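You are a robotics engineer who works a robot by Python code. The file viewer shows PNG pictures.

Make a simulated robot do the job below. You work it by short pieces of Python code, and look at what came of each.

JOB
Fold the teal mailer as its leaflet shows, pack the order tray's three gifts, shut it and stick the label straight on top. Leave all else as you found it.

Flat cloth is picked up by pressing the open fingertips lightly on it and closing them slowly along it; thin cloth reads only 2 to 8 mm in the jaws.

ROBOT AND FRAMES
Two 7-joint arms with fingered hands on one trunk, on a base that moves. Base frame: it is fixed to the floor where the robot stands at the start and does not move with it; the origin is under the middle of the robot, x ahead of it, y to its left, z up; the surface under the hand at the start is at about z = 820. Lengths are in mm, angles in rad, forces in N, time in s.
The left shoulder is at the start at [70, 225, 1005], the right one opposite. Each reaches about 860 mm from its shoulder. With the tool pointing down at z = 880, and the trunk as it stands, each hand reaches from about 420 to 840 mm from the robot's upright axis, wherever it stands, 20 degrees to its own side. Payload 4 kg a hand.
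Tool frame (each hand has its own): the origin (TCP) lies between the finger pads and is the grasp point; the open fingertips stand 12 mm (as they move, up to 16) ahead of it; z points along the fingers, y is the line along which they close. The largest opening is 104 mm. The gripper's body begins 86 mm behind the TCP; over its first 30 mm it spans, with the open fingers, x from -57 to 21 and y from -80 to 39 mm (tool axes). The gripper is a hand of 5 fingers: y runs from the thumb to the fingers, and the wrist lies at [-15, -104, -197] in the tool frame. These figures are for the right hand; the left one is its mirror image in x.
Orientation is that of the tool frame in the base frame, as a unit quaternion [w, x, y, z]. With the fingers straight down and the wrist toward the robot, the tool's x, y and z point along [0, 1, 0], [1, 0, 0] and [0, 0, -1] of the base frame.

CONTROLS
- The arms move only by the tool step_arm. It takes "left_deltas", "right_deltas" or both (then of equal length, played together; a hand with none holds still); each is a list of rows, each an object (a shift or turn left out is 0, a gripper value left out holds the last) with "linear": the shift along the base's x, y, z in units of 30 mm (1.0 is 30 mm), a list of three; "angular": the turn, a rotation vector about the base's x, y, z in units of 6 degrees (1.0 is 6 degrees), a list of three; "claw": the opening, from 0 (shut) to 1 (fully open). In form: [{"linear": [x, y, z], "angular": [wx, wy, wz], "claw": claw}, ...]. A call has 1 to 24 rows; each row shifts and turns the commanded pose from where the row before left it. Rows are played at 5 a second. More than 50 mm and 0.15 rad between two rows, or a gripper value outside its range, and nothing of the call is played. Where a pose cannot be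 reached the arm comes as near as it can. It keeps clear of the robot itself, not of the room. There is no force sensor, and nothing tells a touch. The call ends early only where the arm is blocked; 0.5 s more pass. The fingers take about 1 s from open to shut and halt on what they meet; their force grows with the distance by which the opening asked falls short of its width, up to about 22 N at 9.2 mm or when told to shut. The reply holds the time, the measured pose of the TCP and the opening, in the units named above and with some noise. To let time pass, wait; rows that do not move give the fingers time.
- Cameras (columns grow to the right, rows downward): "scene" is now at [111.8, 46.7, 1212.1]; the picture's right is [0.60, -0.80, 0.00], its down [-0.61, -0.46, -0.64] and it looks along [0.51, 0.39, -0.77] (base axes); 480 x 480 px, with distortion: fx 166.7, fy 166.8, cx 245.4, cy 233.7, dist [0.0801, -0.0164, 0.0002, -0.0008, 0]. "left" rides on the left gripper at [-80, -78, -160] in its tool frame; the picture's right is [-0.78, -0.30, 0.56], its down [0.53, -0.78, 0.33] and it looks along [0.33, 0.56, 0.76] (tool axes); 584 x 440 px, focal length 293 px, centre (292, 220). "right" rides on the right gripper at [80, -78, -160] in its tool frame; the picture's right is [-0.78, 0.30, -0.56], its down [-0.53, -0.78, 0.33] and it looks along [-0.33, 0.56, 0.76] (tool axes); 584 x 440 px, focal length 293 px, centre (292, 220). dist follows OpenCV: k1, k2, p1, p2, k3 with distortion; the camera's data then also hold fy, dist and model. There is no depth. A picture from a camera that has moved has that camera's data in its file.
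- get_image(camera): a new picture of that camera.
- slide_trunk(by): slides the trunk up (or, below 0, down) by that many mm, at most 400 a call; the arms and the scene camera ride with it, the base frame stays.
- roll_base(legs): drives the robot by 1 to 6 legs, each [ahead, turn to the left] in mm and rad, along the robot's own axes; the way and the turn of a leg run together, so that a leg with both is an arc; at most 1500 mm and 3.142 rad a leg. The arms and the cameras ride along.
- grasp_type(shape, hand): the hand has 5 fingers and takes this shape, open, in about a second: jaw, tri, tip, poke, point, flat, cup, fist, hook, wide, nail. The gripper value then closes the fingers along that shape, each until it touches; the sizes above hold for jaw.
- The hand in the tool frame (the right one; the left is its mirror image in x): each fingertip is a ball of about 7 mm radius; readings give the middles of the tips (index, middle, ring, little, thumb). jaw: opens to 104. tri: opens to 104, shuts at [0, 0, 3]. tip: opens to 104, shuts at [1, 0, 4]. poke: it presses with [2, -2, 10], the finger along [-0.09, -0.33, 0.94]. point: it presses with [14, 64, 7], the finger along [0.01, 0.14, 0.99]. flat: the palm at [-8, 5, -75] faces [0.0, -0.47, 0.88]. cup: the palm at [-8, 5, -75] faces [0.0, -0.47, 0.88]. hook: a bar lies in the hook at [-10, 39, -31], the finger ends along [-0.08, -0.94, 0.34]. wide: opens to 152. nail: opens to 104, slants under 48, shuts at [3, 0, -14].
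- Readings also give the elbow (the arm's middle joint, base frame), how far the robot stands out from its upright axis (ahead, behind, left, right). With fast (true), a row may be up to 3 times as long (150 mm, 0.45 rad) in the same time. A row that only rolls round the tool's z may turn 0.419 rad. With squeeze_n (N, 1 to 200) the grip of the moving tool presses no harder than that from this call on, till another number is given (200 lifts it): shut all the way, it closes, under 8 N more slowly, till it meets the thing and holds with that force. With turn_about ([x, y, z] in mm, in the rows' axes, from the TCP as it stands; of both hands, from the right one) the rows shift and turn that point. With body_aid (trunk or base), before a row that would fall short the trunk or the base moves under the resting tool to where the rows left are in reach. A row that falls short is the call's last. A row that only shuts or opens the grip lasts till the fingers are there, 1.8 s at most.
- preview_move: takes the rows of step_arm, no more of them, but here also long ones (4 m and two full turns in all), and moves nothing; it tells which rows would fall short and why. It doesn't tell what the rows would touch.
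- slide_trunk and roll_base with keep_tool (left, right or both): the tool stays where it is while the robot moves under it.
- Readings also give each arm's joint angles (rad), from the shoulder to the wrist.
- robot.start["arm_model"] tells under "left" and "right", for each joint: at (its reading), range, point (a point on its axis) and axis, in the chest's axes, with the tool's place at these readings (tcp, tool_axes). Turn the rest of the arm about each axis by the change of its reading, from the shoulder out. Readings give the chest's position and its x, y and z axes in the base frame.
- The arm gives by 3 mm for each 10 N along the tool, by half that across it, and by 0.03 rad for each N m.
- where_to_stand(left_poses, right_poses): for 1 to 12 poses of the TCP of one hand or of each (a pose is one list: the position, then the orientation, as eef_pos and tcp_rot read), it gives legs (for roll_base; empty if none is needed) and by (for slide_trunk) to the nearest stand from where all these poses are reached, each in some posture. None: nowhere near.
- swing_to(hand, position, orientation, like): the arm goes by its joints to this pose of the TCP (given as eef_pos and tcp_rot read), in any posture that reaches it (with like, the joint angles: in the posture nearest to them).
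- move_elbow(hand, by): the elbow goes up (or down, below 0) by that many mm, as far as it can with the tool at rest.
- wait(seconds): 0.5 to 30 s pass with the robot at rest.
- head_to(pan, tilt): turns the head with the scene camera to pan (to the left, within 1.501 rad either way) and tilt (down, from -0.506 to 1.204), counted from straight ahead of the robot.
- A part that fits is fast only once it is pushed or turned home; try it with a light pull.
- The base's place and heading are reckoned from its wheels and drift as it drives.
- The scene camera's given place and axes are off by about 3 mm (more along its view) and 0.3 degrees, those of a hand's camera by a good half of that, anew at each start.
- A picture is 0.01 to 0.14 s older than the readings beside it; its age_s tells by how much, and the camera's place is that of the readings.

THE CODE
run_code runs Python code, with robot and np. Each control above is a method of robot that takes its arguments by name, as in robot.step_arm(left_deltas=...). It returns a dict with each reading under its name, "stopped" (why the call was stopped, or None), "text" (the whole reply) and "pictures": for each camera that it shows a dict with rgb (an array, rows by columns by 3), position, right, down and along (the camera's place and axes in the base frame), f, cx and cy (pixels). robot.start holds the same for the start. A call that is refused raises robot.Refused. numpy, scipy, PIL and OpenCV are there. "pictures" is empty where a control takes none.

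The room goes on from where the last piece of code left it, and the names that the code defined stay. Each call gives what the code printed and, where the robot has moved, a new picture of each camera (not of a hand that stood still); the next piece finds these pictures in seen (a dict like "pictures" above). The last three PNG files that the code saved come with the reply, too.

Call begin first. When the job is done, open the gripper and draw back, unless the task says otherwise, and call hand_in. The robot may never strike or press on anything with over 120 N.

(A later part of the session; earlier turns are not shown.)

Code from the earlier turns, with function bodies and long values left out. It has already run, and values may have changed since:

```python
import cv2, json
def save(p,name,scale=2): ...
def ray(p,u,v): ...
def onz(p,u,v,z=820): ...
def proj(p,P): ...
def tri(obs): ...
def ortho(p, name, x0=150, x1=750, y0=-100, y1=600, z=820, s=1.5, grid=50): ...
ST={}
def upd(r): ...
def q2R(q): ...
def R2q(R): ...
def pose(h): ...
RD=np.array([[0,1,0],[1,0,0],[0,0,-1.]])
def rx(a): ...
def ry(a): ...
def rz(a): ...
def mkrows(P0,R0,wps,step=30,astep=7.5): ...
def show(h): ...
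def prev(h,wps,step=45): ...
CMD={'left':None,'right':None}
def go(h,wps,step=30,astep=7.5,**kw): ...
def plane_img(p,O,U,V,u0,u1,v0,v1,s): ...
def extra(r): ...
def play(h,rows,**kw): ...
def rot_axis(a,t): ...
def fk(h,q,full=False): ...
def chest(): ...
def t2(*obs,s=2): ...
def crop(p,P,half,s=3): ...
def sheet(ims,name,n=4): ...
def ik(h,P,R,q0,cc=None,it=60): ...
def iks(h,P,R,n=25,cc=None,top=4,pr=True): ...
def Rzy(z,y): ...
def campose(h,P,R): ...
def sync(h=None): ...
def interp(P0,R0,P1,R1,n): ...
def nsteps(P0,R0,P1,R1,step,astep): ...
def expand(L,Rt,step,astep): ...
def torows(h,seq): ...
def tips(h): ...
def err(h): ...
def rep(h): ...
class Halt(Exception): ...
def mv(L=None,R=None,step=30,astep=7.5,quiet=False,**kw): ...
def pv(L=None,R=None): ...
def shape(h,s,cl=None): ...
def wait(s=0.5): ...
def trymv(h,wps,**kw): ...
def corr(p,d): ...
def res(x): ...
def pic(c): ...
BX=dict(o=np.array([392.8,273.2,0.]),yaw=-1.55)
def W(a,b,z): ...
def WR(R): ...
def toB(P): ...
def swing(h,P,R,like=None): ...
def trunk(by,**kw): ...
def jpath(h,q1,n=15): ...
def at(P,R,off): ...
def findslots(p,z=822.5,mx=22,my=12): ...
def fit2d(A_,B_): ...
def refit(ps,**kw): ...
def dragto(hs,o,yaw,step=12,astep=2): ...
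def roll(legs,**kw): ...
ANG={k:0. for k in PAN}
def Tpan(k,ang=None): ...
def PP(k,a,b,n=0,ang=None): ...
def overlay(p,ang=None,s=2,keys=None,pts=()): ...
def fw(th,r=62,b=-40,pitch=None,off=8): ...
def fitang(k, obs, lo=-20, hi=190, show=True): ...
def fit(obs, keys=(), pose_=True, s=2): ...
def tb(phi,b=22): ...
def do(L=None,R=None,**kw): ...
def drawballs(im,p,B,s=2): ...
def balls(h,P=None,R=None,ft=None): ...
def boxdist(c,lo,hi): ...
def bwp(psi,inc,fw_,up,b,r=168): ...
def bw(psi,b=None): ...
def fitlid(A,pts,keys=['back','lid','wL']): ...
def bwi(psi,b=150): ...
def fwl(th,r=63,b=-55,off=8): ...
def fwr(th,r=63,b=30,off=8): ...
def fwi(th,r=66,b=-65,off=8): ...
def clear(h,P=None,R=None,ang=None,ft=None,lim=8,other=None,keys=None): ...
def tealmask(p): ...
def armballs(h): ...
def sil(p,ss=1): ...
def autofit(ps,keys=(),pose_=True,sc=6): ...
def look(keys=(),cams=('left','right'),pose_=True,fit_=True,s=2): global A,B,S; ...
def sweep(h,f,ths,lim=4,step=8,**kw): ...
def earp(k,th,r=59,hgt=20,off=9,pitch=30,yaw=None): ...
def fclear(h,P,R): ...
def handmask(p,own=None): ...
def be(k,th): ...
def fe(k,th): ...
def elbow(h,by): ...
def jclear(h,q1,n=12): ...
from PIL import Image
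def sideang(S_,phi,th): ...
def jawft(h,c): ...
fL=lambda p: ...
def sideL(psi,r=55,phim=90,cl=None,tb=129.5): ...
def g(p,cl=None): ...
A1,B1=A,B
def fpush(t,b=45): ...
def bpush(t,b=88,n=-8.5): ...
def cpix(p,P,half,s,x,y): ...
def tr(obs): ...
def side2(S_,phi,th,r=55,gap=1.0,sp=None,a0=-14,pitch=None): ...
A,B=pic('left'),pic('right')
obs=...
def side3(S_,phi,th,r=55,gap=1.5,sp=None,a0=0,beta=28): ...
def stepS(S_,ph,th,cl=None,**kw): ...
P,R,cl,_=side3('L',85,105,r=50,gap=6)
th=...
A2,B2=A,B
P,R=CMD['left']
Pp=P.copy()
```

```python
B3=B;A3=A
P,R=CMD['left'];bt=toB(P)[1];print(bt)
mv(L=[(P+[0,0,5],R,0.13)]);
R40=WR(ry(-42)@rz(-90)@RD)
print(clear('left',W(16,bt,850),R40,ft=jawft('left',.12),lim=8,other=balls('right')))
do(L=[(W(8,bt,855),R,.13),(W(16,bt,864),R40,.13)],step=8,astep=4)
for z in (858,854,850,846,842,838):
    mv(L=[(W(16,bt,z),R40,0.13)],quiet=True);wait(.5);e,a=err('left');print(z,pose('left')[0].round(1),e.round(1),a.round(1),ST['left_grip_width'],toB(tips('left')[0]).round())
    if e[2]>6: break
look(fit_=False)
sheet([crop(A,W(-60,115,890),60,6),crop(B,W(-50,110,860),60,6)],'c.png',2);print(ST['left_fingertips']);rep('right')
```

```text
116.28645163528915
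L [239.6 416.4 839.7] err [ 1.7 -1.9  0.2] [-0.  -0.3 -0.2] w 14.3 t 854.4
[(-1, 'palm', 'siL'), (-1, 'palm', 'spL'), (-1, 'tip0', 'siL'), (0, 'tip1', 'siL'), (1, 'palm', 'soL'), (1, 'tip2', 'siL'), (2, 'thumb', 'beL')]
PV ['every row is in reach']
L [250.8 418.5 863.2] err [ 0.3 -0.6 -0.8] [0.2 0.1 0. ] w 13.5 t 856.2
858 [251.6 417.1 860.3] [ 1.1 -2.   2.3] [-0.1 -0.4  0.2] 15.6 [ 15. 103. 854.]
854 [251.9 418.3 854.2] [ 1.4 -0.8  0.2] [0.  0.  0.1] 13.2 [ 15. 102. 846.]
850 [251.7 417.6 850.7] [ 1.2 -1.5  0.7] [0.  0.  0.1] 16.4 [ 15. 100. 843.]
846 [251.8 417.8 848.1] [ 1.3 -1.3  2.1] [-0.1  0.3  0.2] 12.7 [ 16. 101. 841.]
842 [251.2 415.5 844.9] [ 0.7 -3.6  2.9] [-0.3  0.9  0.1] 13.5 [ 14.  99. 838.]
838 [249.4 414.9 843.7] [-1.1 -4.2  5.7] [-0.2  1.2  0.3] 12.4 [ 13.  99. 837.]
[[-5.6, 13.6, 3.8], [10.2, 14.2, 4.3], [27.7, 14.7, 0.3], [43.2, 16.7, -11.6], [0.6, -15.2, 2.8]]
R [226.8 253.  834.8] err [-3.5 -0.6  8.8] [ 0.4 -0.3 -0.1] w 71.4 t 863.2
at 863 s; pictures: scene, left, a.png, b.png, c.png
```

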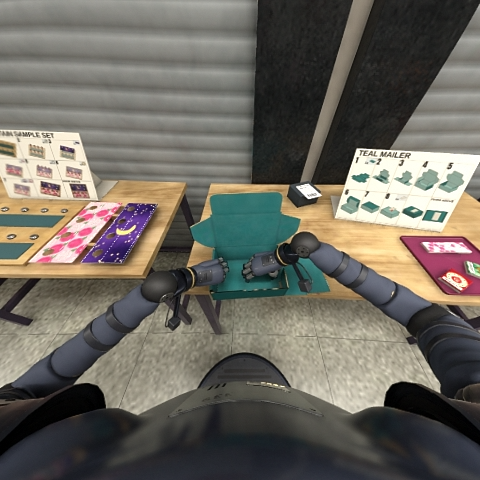

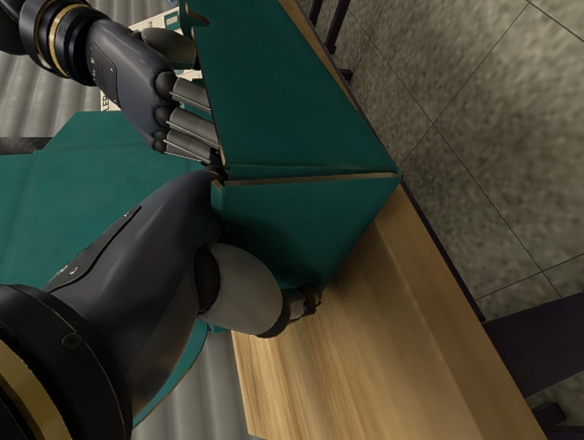

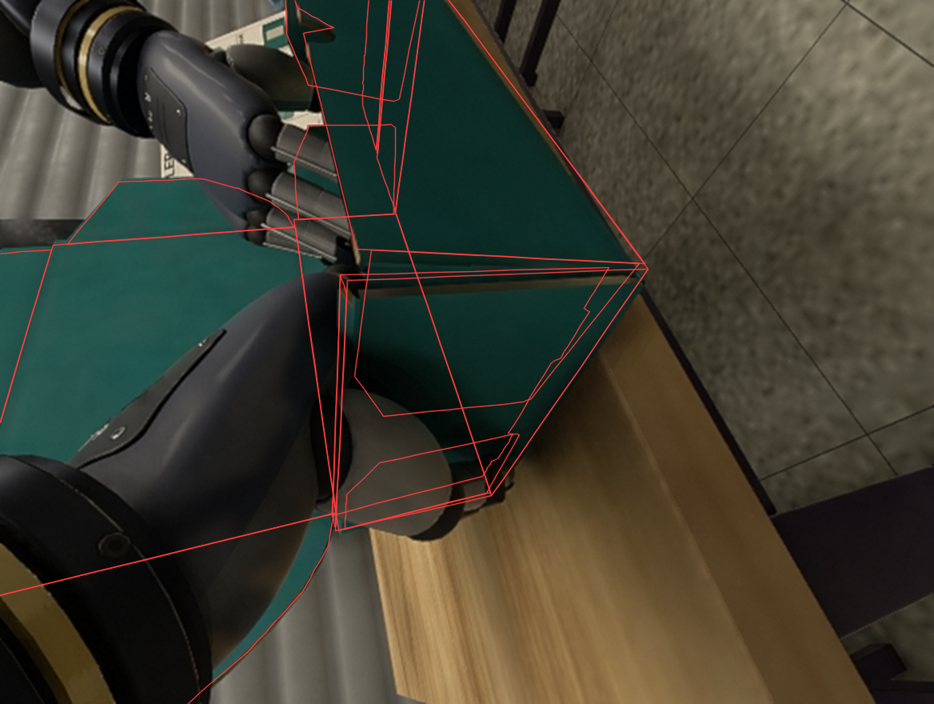

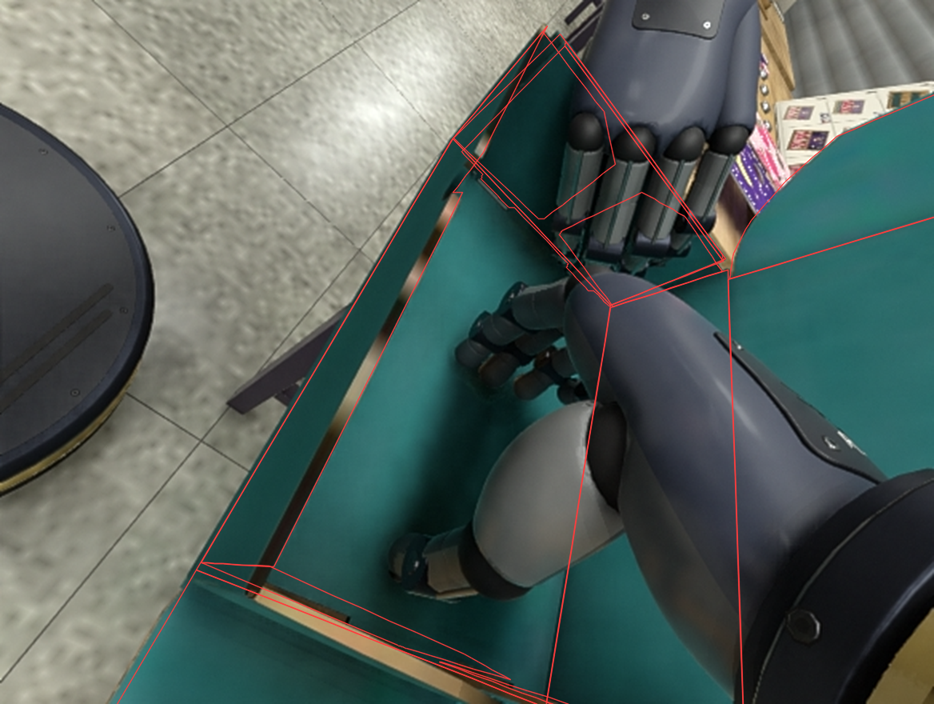

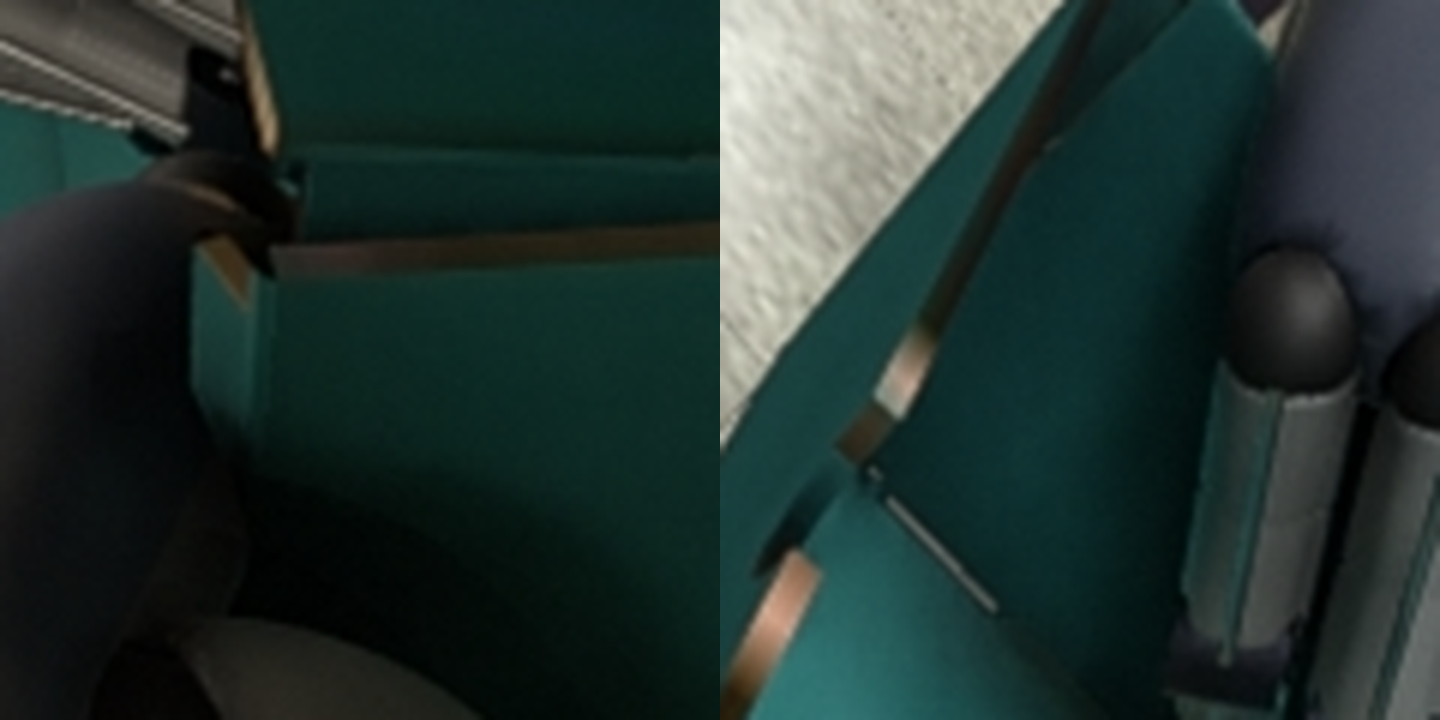

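```python
mv(L=[(W(16,bt,854),R40,0.13)],step=8)
R41=WR(ry(-42)@rz(-90)@ry(10)@RD)
print(R41[:,2].round(2),clear('left',W(16,bt-.5,850),R41,ft=jawft('left',.1),lim=6,other=balls('right')))
do(L=[(W(16,bt-.5,853),R41,.13)],step=8,astep=4)
mv(L=[(W(16,bt-.5,853),R41,0.0)]);wait(.5)
B4=pic('right');A4=pic('left')
for z in (848,844,840,837,834):
    mv(L=[(W(16,bt-.5,z),R41,0.0)],quiet=True);wait(.5);e,a=err('left');print(z,pose('left')[0].round(1),e.round(1),a.round(1),ST['left_grip_width'],toB(tips('left')[0]).round())
    if e[2]>10: break
look(fit_=False)
sheet([crop(A4,W(-70,115,895),50,6),crop(B4,W(-50,110,840),50,6),crop(A,W(-70,115,895),50,6),crop(B,W(-50,110,840),50,6)],'c.png',2);print(ST['left_fingertips']);rep('right')
```

```text
L [250.7 417.2 853.6] err [ 0.2 -1.9 -0.4] [0.  0.  0.1] w 12.4 t 864.1
[ 0.65  0.22 -0.73] [(-2, 'tip0', 'siL'), (-2, 'tip1', 'siL'), (0, 'thenar', 'soL'), (0, 'thenar', 'spL'), (1, 'thumb', 'beL'), (1, 'thumb', 'soL'), (1, 'tip2', 'siL')]
PV ['every row is in reach']
L [252.2 418.4 852.3] err [ 1.7 -0.2 -0.7] [ 0.1 -0.2 -0.1] w 12.8 t 865.2
L [252.4 418.4 852.1] err [ 1.9 -0.2 -0.9] [ 0.2 -0.2 -0.2] w 12.9 t 865.9
848 [251.8 418.  852. ] [ 1.3 -0.6  4. ] [-0.1 -0.6 -0.4] 10.0 [ 17. 107. 845.]
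844 [252.3 418.4 851.6] [ 1.8 -0.2  7.6] [-0.2 -0.6 -0.2] 10.4 [ 18. 107. 845.]
840 [251.4 417.  850. ] [ 0.9 -1.6 10. ] [-0.4 -0.7 -0.5] 10.7 [ 17. 106. 843.]
837 [251.1 416.9 847.6] [ 0.6 -1.7 10.6] [-0.6 -0.8 -0.6] 10.8 [ 16. 106. 841.]
[[-4.8, 8.7, 3.5], [9.5, 9.8, 2.9], [27.5, 8.4, -0.5], [43.0, 10.4, -10.7], [1.9, -10.0, 0.8]]
R [226.5 253.4 834.8] err [-3.8 -0.2  8.8] [ 0.3 -0.4 -0.2] w 71.5 t 870.6
at 871 s; pictures: scene, left, a.png, b.png, c.png
```

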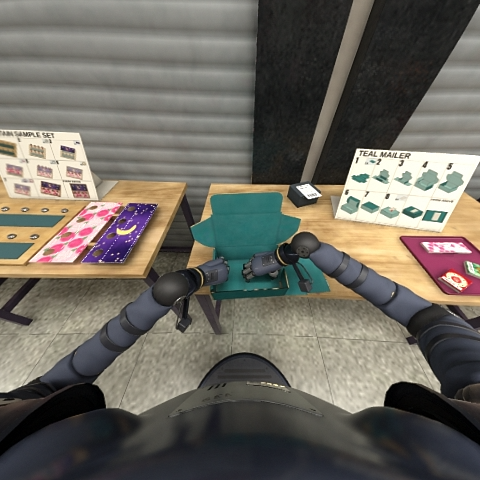

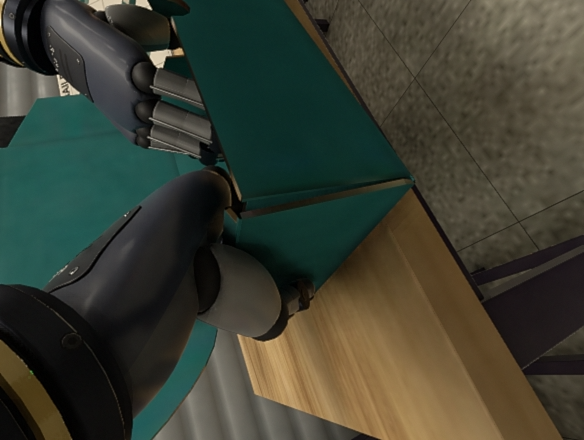

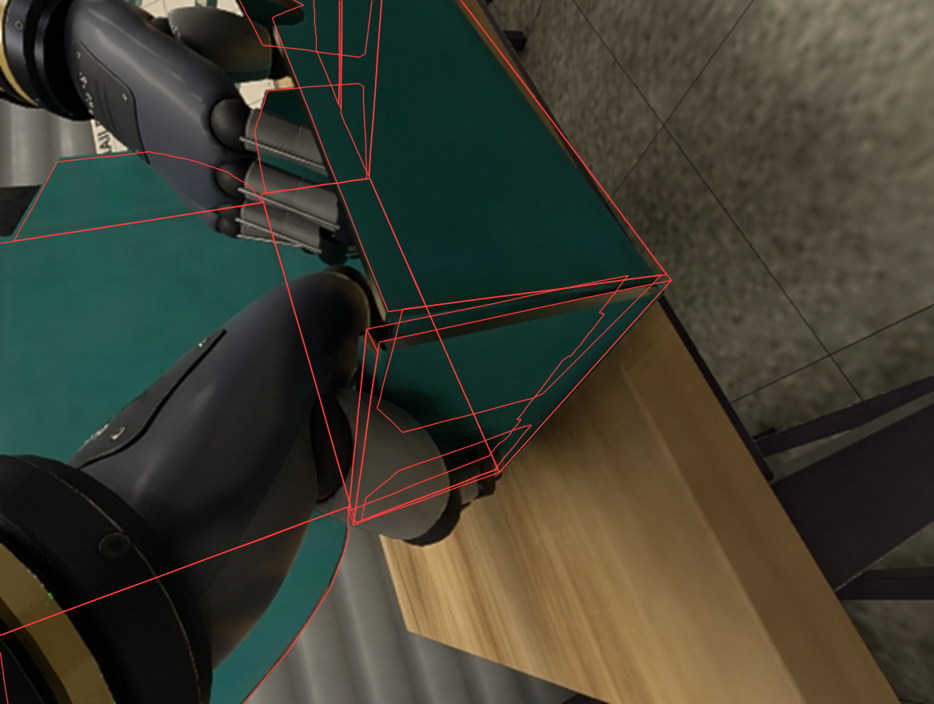

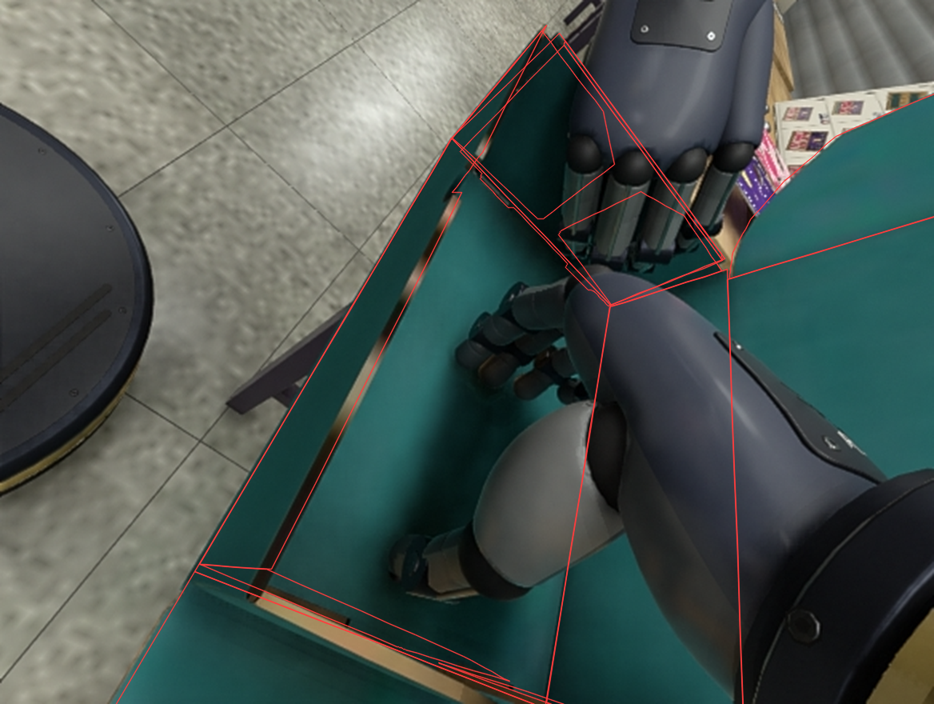

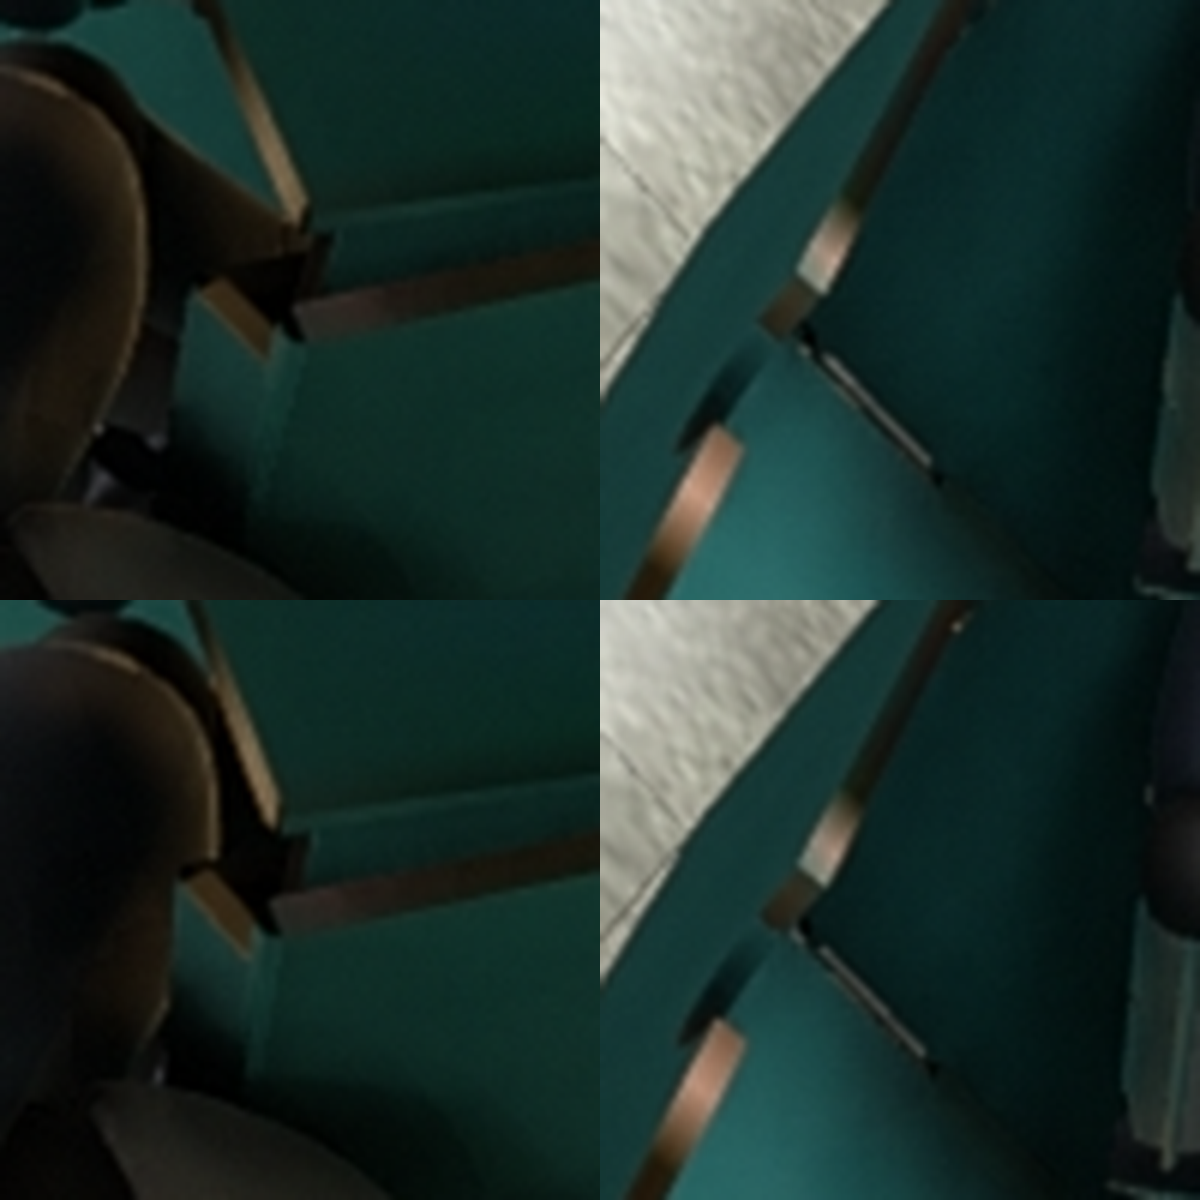

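```python
def endview(p,a=-74,s=24,S_=1):
    Rb=rz(BX['yaw']);im=plane_img(p,W(a,0,0),Rb@np.array([0,-1.*S_,0])*1.0,np.array([0,0,1.]),-132,-102,888,910,s).astype(float)
    im=np.clip(im*2.2,0,255).astype(np.uint8).copy()
    for b in range(105,131,5): cv2.line(im,(int((132-b)*s),0),(int((132-b)*s),12),(255,255,0),1);cv2.putText(im,str(b),(int((132-b)*s)-12,26),0,.4,(255,255,0))
    for z in range(890,910,5): cv2.line(im,(0,int((910-z)*s)),(12,int((910-z)*s)),(255,255,0),1);cv2.putText(im,str(z),(14,int((910-z)*s)+4),0,.4,(255,255,0))
    return Image.fromarray(im)
sheet([endview(p) for p in (A2,A3,A4,A)],'c.png',2)
```

```text
at 871 s; pictures: c.png
```

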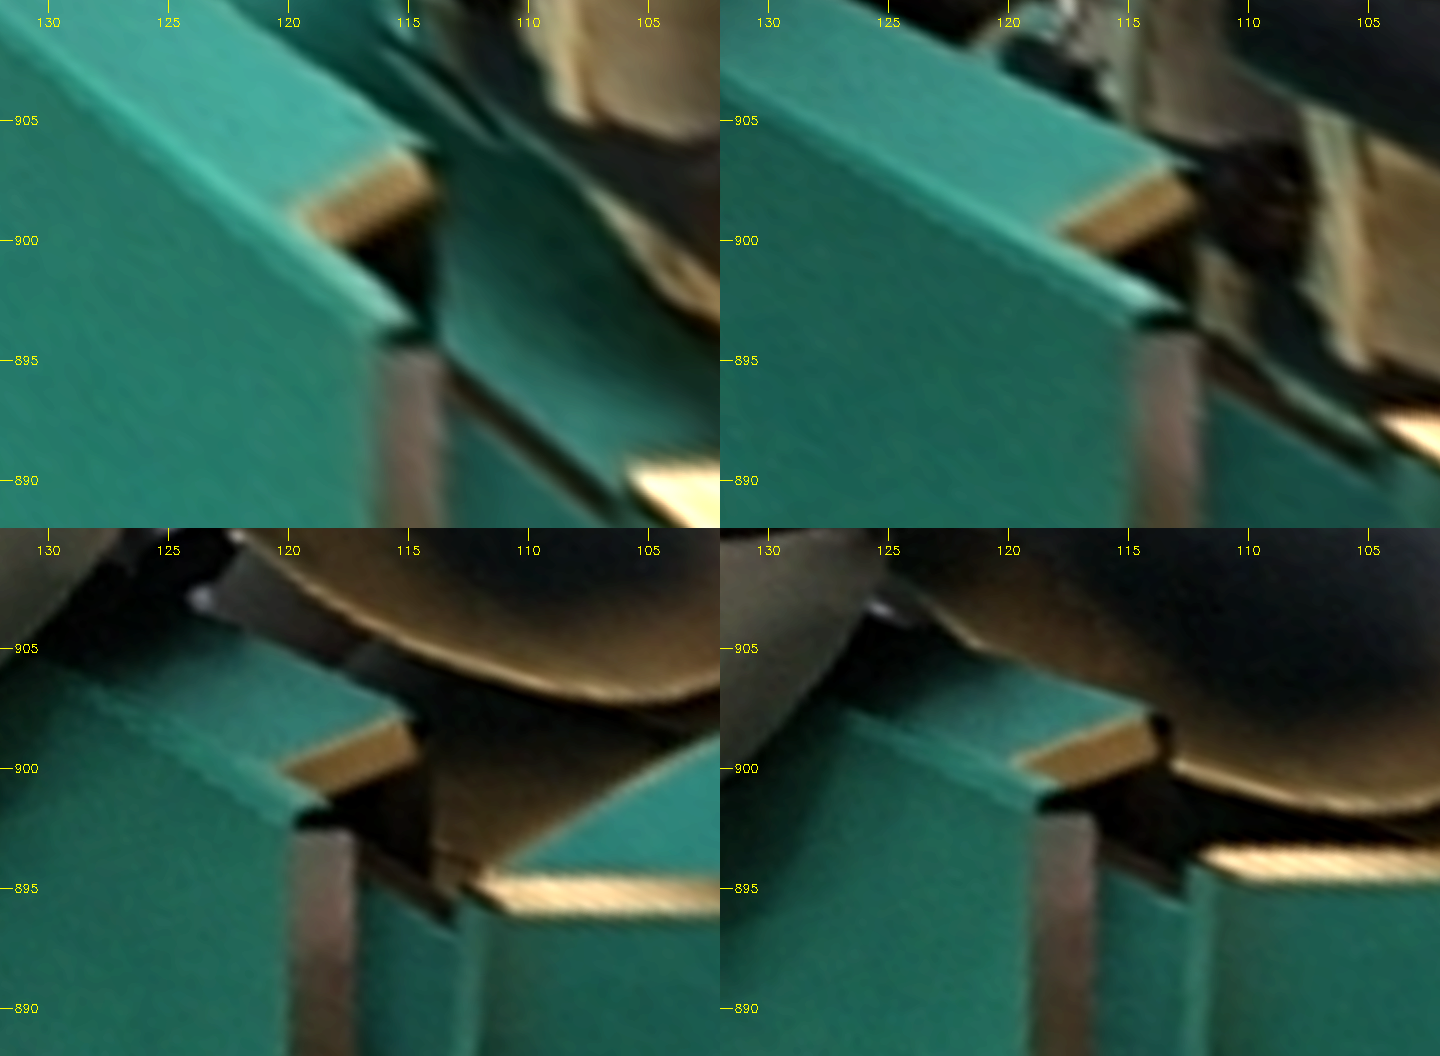

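```python
mv(L=[(W(16,bt-.5,847),R41,0.0)],squeeze_n=9);wait(.5);rep('left')
ims=[]
for z in (843,840,837,834,831):
    mv(L=[(W(16,bt-.5,z),R41,0.0)],quiet=True);wait(.5);e,a=err('left');print(z,pose('left')[0].round(1),e.round(1),a.round(1),ST['left_grip_width'],toB(tips('left')[0]).round())
    ims.append(endview(pic('left'),s=16))
    if e[2]>12: break
look(fit_=False)
sheet(ims+[crop(B,W(-50,110,840),40,6)],'c.png',3);print(ST['left_fingertips']);rep('right')
```

```text
L [251.7 418.  849.4] err [ 1.2 -0.6  2.4] [-0.2 -0.3 -0.6] w 11.1 t 871.3
L [251.7 418.1 849.3] err [ 1.2 -0.5  2.3] [-0.1 -0.4 -0.5] w 12.2 t 871.8
843 [251.8 417.1 848.3] [ 1.3 -1.5  5.3] [-0.4 -0.2 -0.6] 11.5 [ 16. 105. 841.]
840 [251.3 417.2 846.9] [ 0.8 -1.4  6.9] [-0.5 -0.2 -0.8] 11.5 [ 16. 105. 840.]
837 [250.5 417.5 843.9] [ 0.  -1.1  6.9] [-0.8 -0.1 -1. ] 11.5 [ 15. 105. 837.]
834 [251.1 417.8 841.2] [ 0.6 -0.8  7.2] [-1.2  0.  -1.2] 11.7 [ 16. 105. 834.]
831 [252.  417.2 840.2] [ 1.5 -1.4  9.2] [-1.2  0.3 -1.2] 11.7 [ 17. 105. 833.]
[[-5.2, 10.1, 3.1], [10.9, 11.1, 3.1], [27.7, 10.0, 0.1], [43.0, 10.4, -10.7], [2.0, -10.4, 1.2]]
R [226.7 253.7 834.8] err [-3.6  0.1  8.8] [ 0.4 -0.4 -0.3] w 71.7 t 876.9
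at 877 s; pictures: scene, left, a.png, b.png, c.png
```

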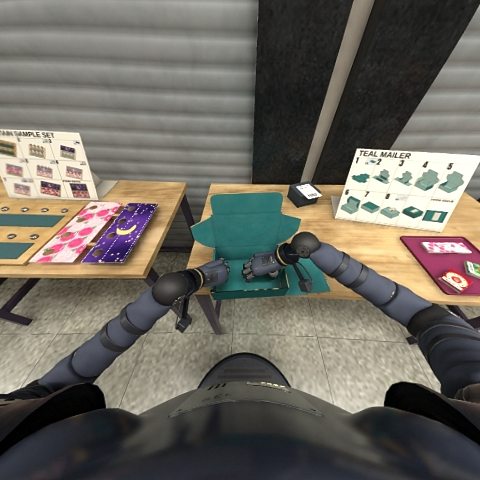

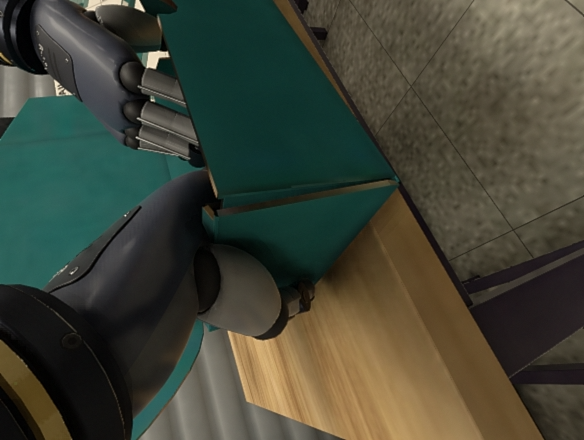

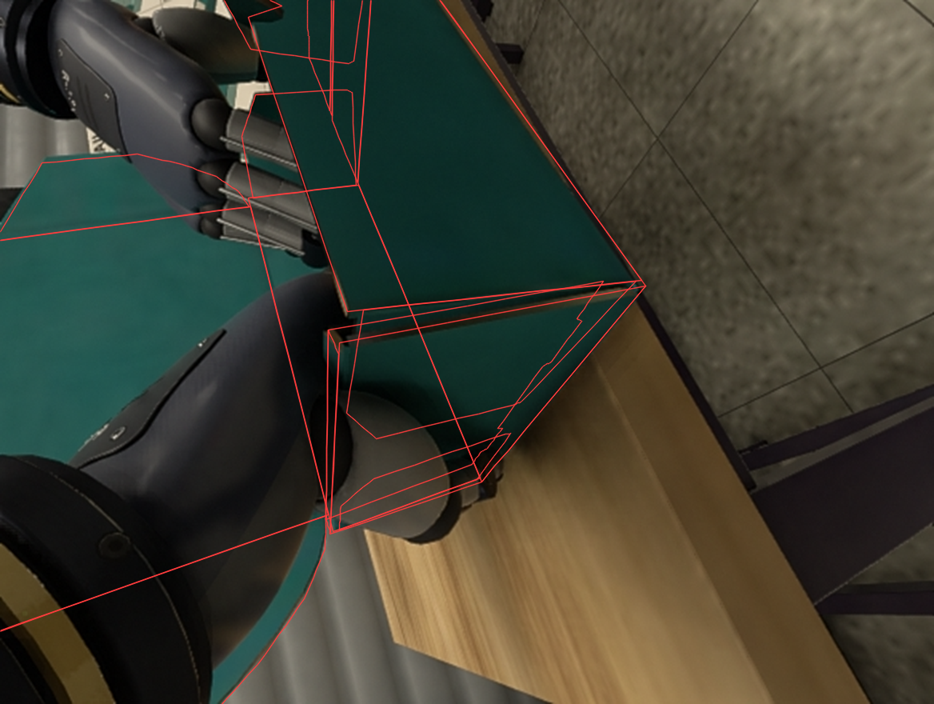

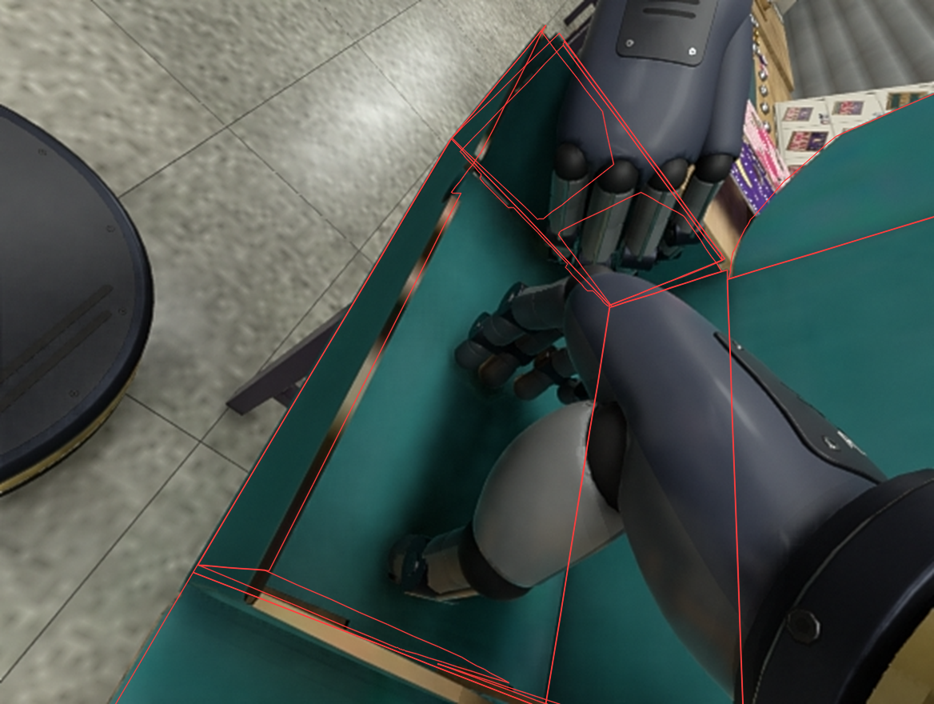

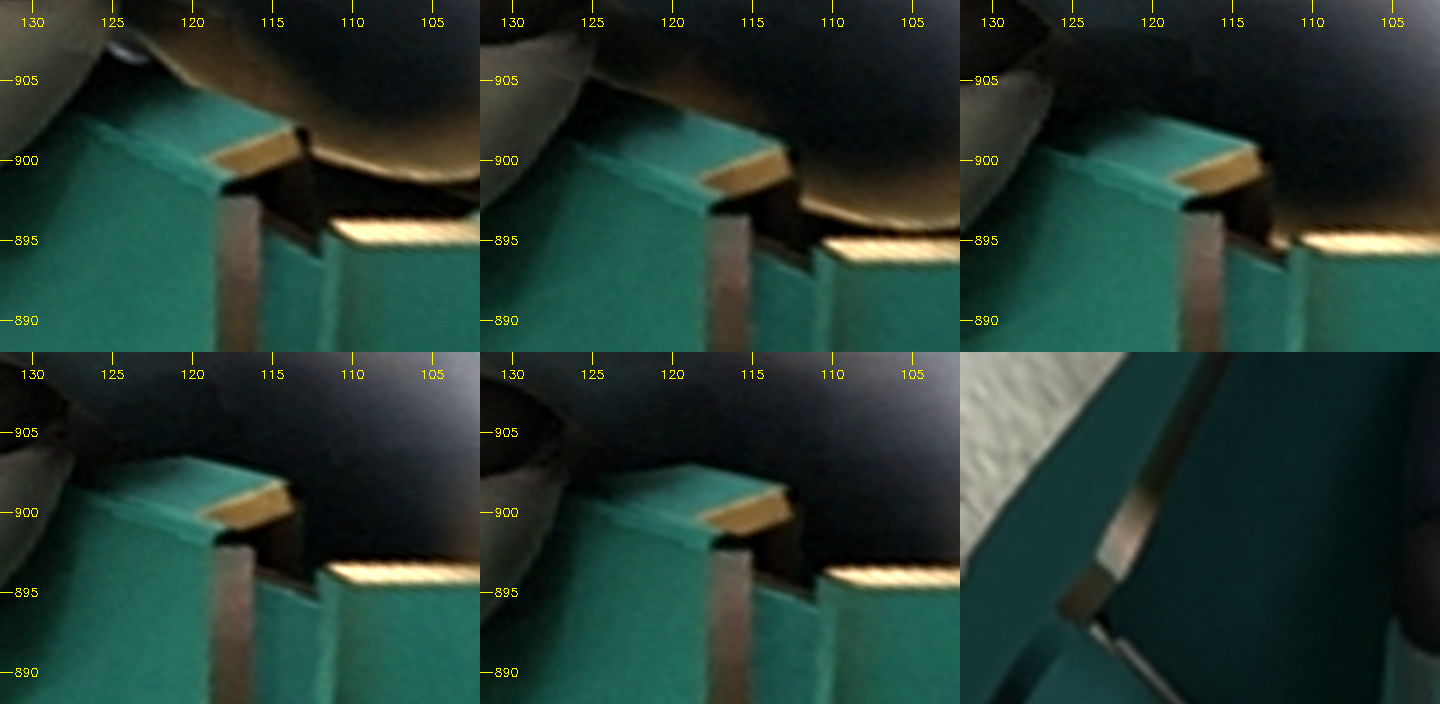

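```python
def slotview(p,s=16,a0=-65,a1=-15,S_=1,g=2.6):
    Rb=rz(BX['yaw']);im=plane_img(p,W(0,0,822.7),Rb@np.array([1.,0,0]),Rb@np.array([0,1.*S_,0]),a0,a1,100,125,s).astype(float)
    im=np.clip(im*g,0,255).astype(np.uint8).copy()
    for b in range(105,125,5): cv2.line(im,(0,int((125-b)*s)),(12,int((125-b)*s)),(255,255,0),1);cv2.putText(im,str(b),(14,int((125-b)*s)+4),0,.4,(255,255,0))
    return Image.fromarray(im)
def avgpic(c,n=4):
    ps=[pic(c) for _ in range(n)];p=dict(ps[-1]);p['rgb']=np.mean([q['rgb'] for q in ps],0).astype(np.uint8);return p
Bn=avgpic('right')
sheet([slotview(p) for p in (B1,B2,B3,B4,Bn)],'c.png',2);print(toB(Bn['position']).round())
```

```text
[-114. -123.  984.]
at 877 s; pictures: c.png
```

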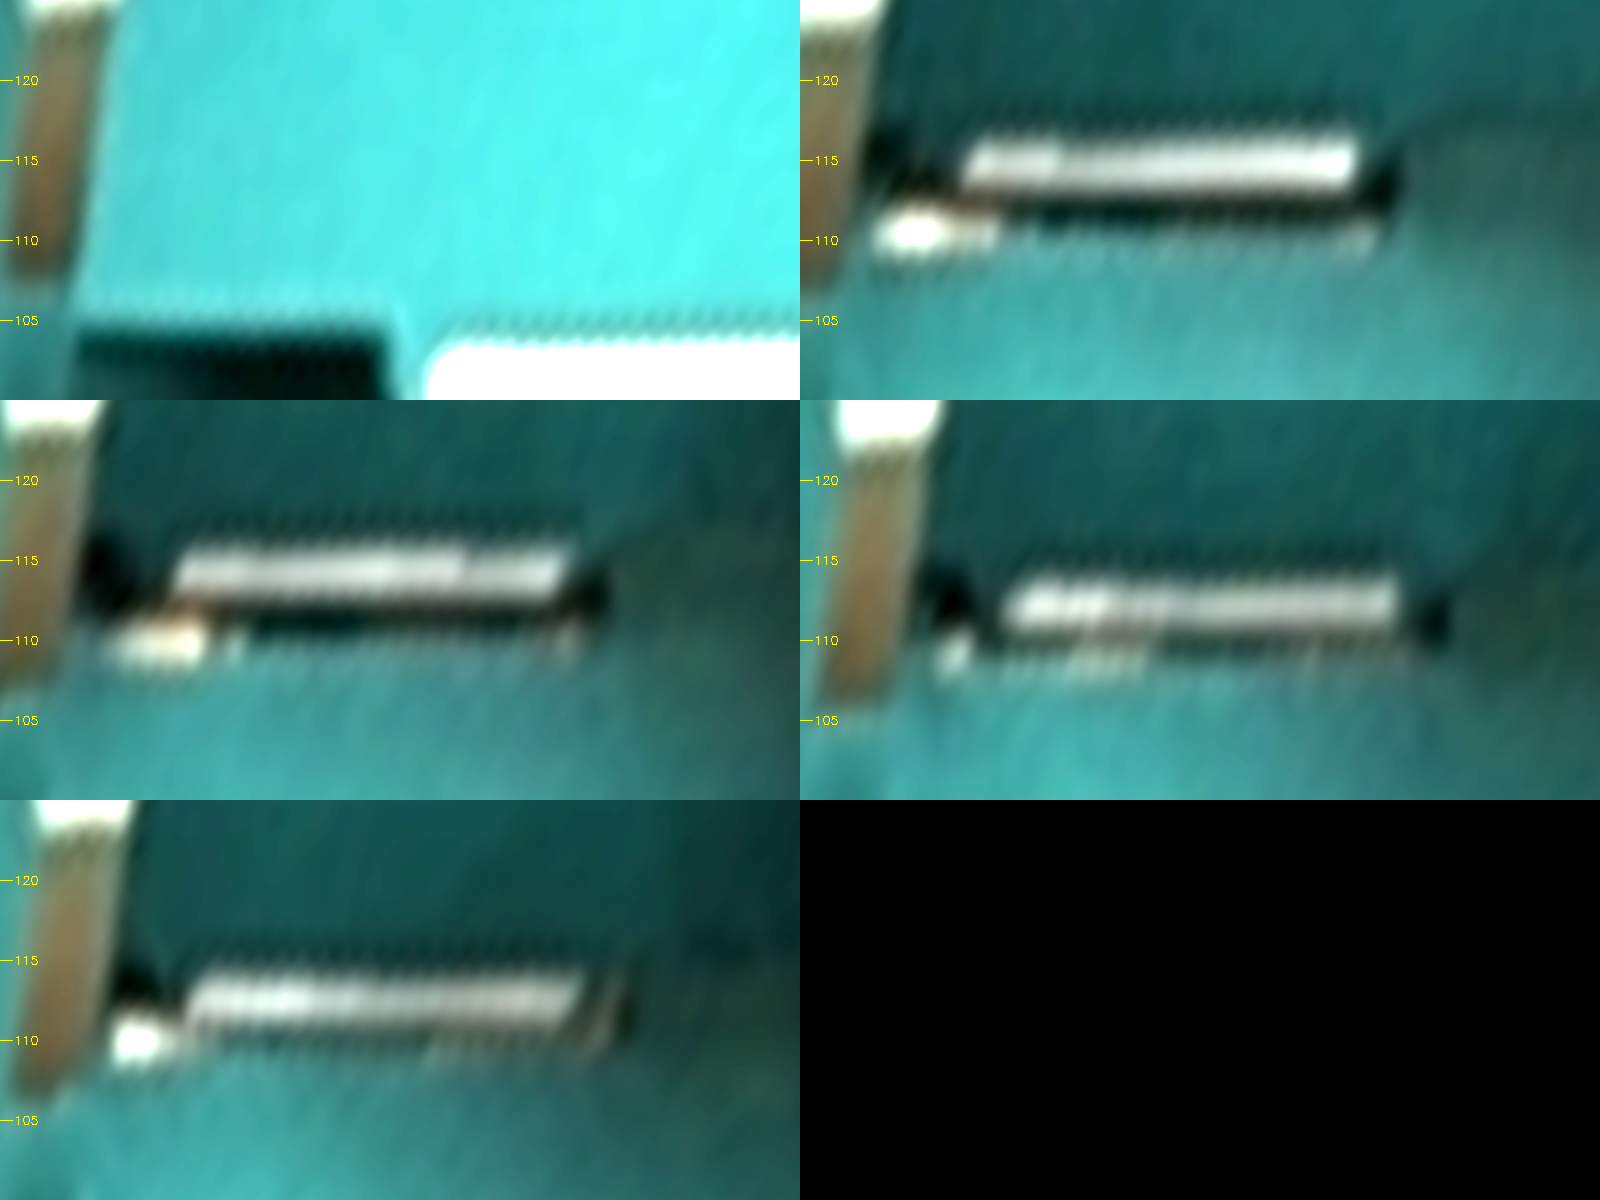

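```python
mv(L=[(W(16,bt-.5,841),R41,0.0)],quiet=True)
mv(L=[(W(16,bt-.5,841),R41,0.2)],squeeze_n=200);wait(1)
B5=avgpic('right');print(ST['left_fingertips'])
R25=WR(ry(-25)@rz(-90)@RD)
print(clear('left',W(-32,bt,855),R25,ft=jawft('left',.2),lim=8,other=balls('right')))
do(L=[(W(16,bt,860),R40,.2),(W(-8,bt,862),R25,.2),(W(-32,bt,855),R25,.2)],step=8,astep=4)
wait(.5)
B6=avgpic('right');A=pic('left')
sheet([slotview(B5),slotview(B6)],'c.png',2);endview(A).save('d.png');save(B6,'b.png',1.6)
```

```text
L [251.1 418.3 841.9] err [ 0.6 -0.3  0.9] [-0.3 -0.2 -0.4] w 19.8 t 878.7
[[-6.4, 16.3, 3.7], [11.9, 15.6, 4.0], [28.0, 15.3, 1.4], [42.7, 15.4, -12.3], [0.4, -14.8, 2.3]]
[(4, 'tip0', 'siL'), (4, 'tip1', 'siL'), (5, 'tip2', 'siL'), (7, 'thumb', 'soL'), (7, 'tip1', 'feL'), (7, 'tip3', 'siL')]
PV ['every row is in reach']
L [205.1 414.7 854.6] err [ 2.5 -1.3 -0.4] [-0.1 -0.2  0. ] w 19.8 t 882.5
at 883 s; pictures: scene, left, c.png, d.png, b.png
```

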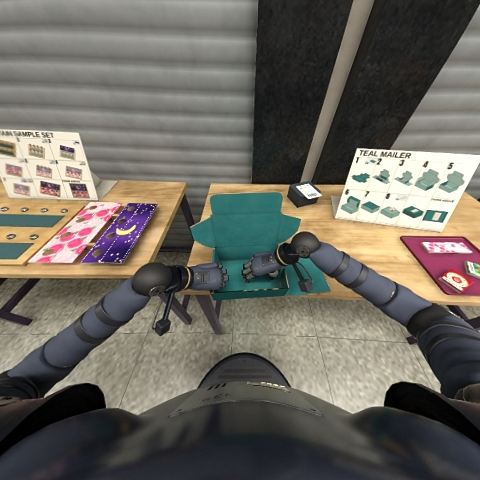

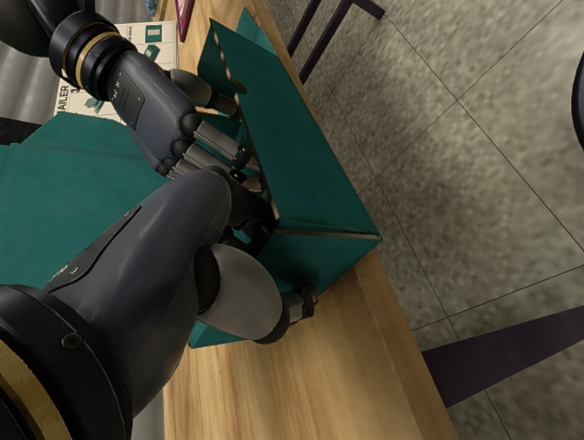

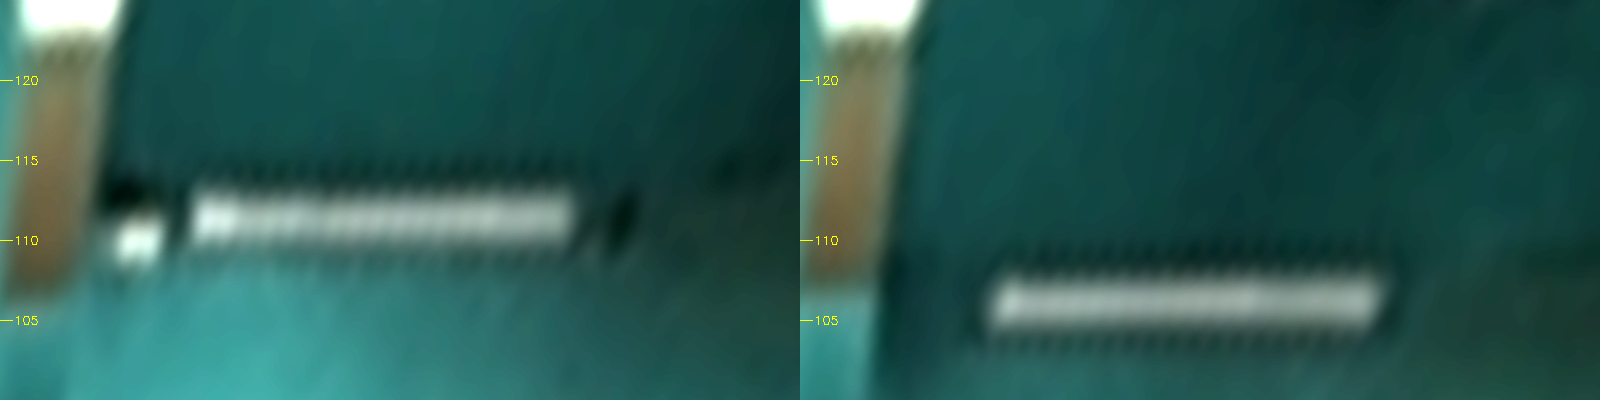

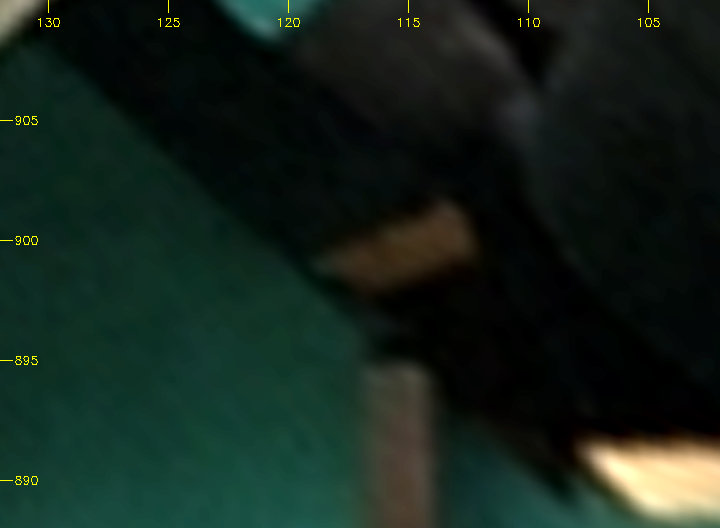

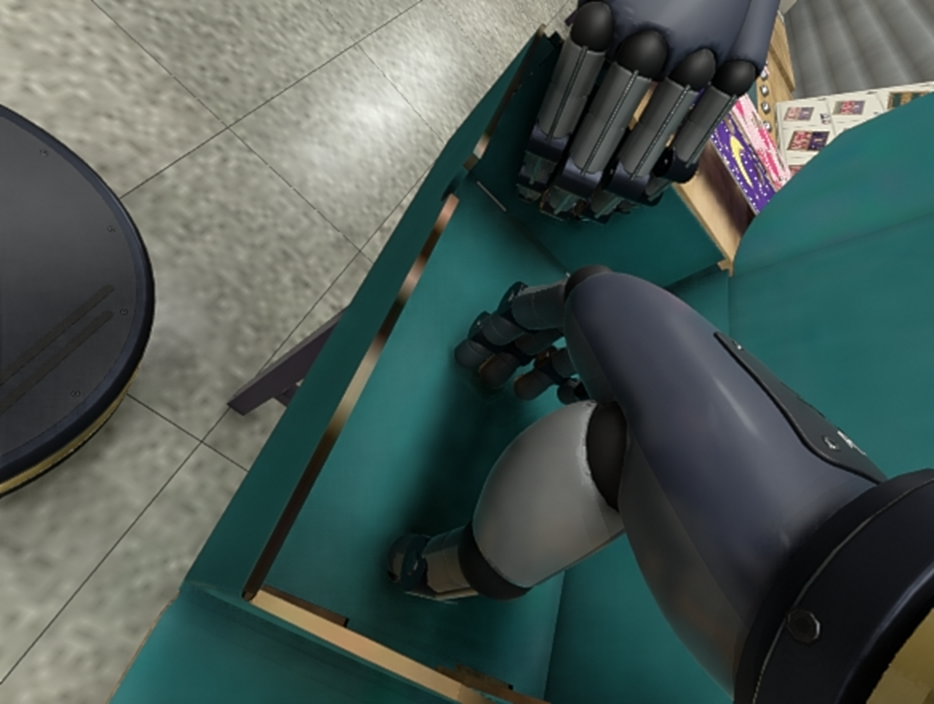

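```python
mv(L=[(W(-32,bt,855),R25,0.0)]);wait(.5);print(ST['left_fingertips'])
ANG.update(soL=90,spL=68,siL=112)
P,R=CMD['right']
do(R=[(P+[0,0,30],R,.7),(W(-10,-10,935),R,.7)],step=15)
shape('right','poke',1);ftK=np.array(ST['right_fingertips']);print(ftK)
def spR(z,a=10,b=114.5,lean=6,pitch=19):
    R=WR(ry(-lean)@rz(90)@ry(-pitch)@RD)
    return at(W(a,b,z),R,ftK[0]),R,1
for z in (935,915,908):
    P,R,_=spR(z);print(z,P.round(),clear('right',P,R,lim=8,other=balls('left')),fclear('right',P,R))
pv(R=[spR(935,b=60),spR(935),spR(908)])
```

```text
L [204.5 415.2 853.8] err [ 1.9 -0.8 -1.2] [ 0.  -0.3 -0.2] w 7.6 t 884.1
[[-6.7, 9.6, 2.9], [11.7, 9.7, 4.3], [27.9, 10.3, 0.0], [43.2, 8.8, -12.7], [-0.7, -9.6, 2.6]]
PV ['every row is in reach']
R [229.7 291.  938.1] err [-3.  -0.4  3.1] [ 0.  -0.1 -0. ] w 71.7 t 886.6
[[  2.1   1.5   2.7]
 [ -8.4  -4.5 -46.2]
 [-25.3  -6.8 -55.2]
 [-36.7  -8.2 -62.6]
 [  5.9  -3.  -41. ]]
935 [247. 415. 937.] [(13, 'tip0', 'other_pip3'), (15, 'mp0', 'other_palm'), (15, 'pip0', 'other_palm'), (15, 'tIP', 'other_mcp3'), (15, 'thumb', 'other_mcp3'), (16, 'tip0', 'other_pp3'), (17, 'dip0', 'other_palm')] ('fore: leaf 344 zmin 910', array([ 0.8,  0.3, -0.9,  1.9,  1.2, -1.2, -0.5]), np.float64(0.0))
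915 [247. 415. 917.] [(4, 'tip0', 'siL'), (4, 'tip0', 'spL'), (6, 'thumb', 'other_mcp3'), (7, 'tip0', 'other_dip3'), (7, 'tip0', 'other_mp3'), (7, 'tip0', 'soL'), (9, 'thumb', 'other_pp3')] ('fore: leaf 348 zmin 903', array([ 0.7,  0.3, -0.9,  1.9,  1.2, -1.1, -0.6]), np.float64(0.0))
908 [247. 415. 910.] [(-3, 'tip0', 'siL'), (-3, 'tip0', 'spL'), (1, 'tip0', 'soL'), (3, 'tip0', 'other_dip3'), (5, 'thumb', 'other_pp3'), (6, 'tip0', 'other_mp3'), (7, 'pp0', 'other_palm')] ('fore: leaf 349 zmin 900', array([ 0.7,  0.3, -0.9,  1.9,  1.2, -1.1, -0.6]), np.float64(0.0))
PV ['every row is in reach']
at 889 s; pictures: scene, right, left
```

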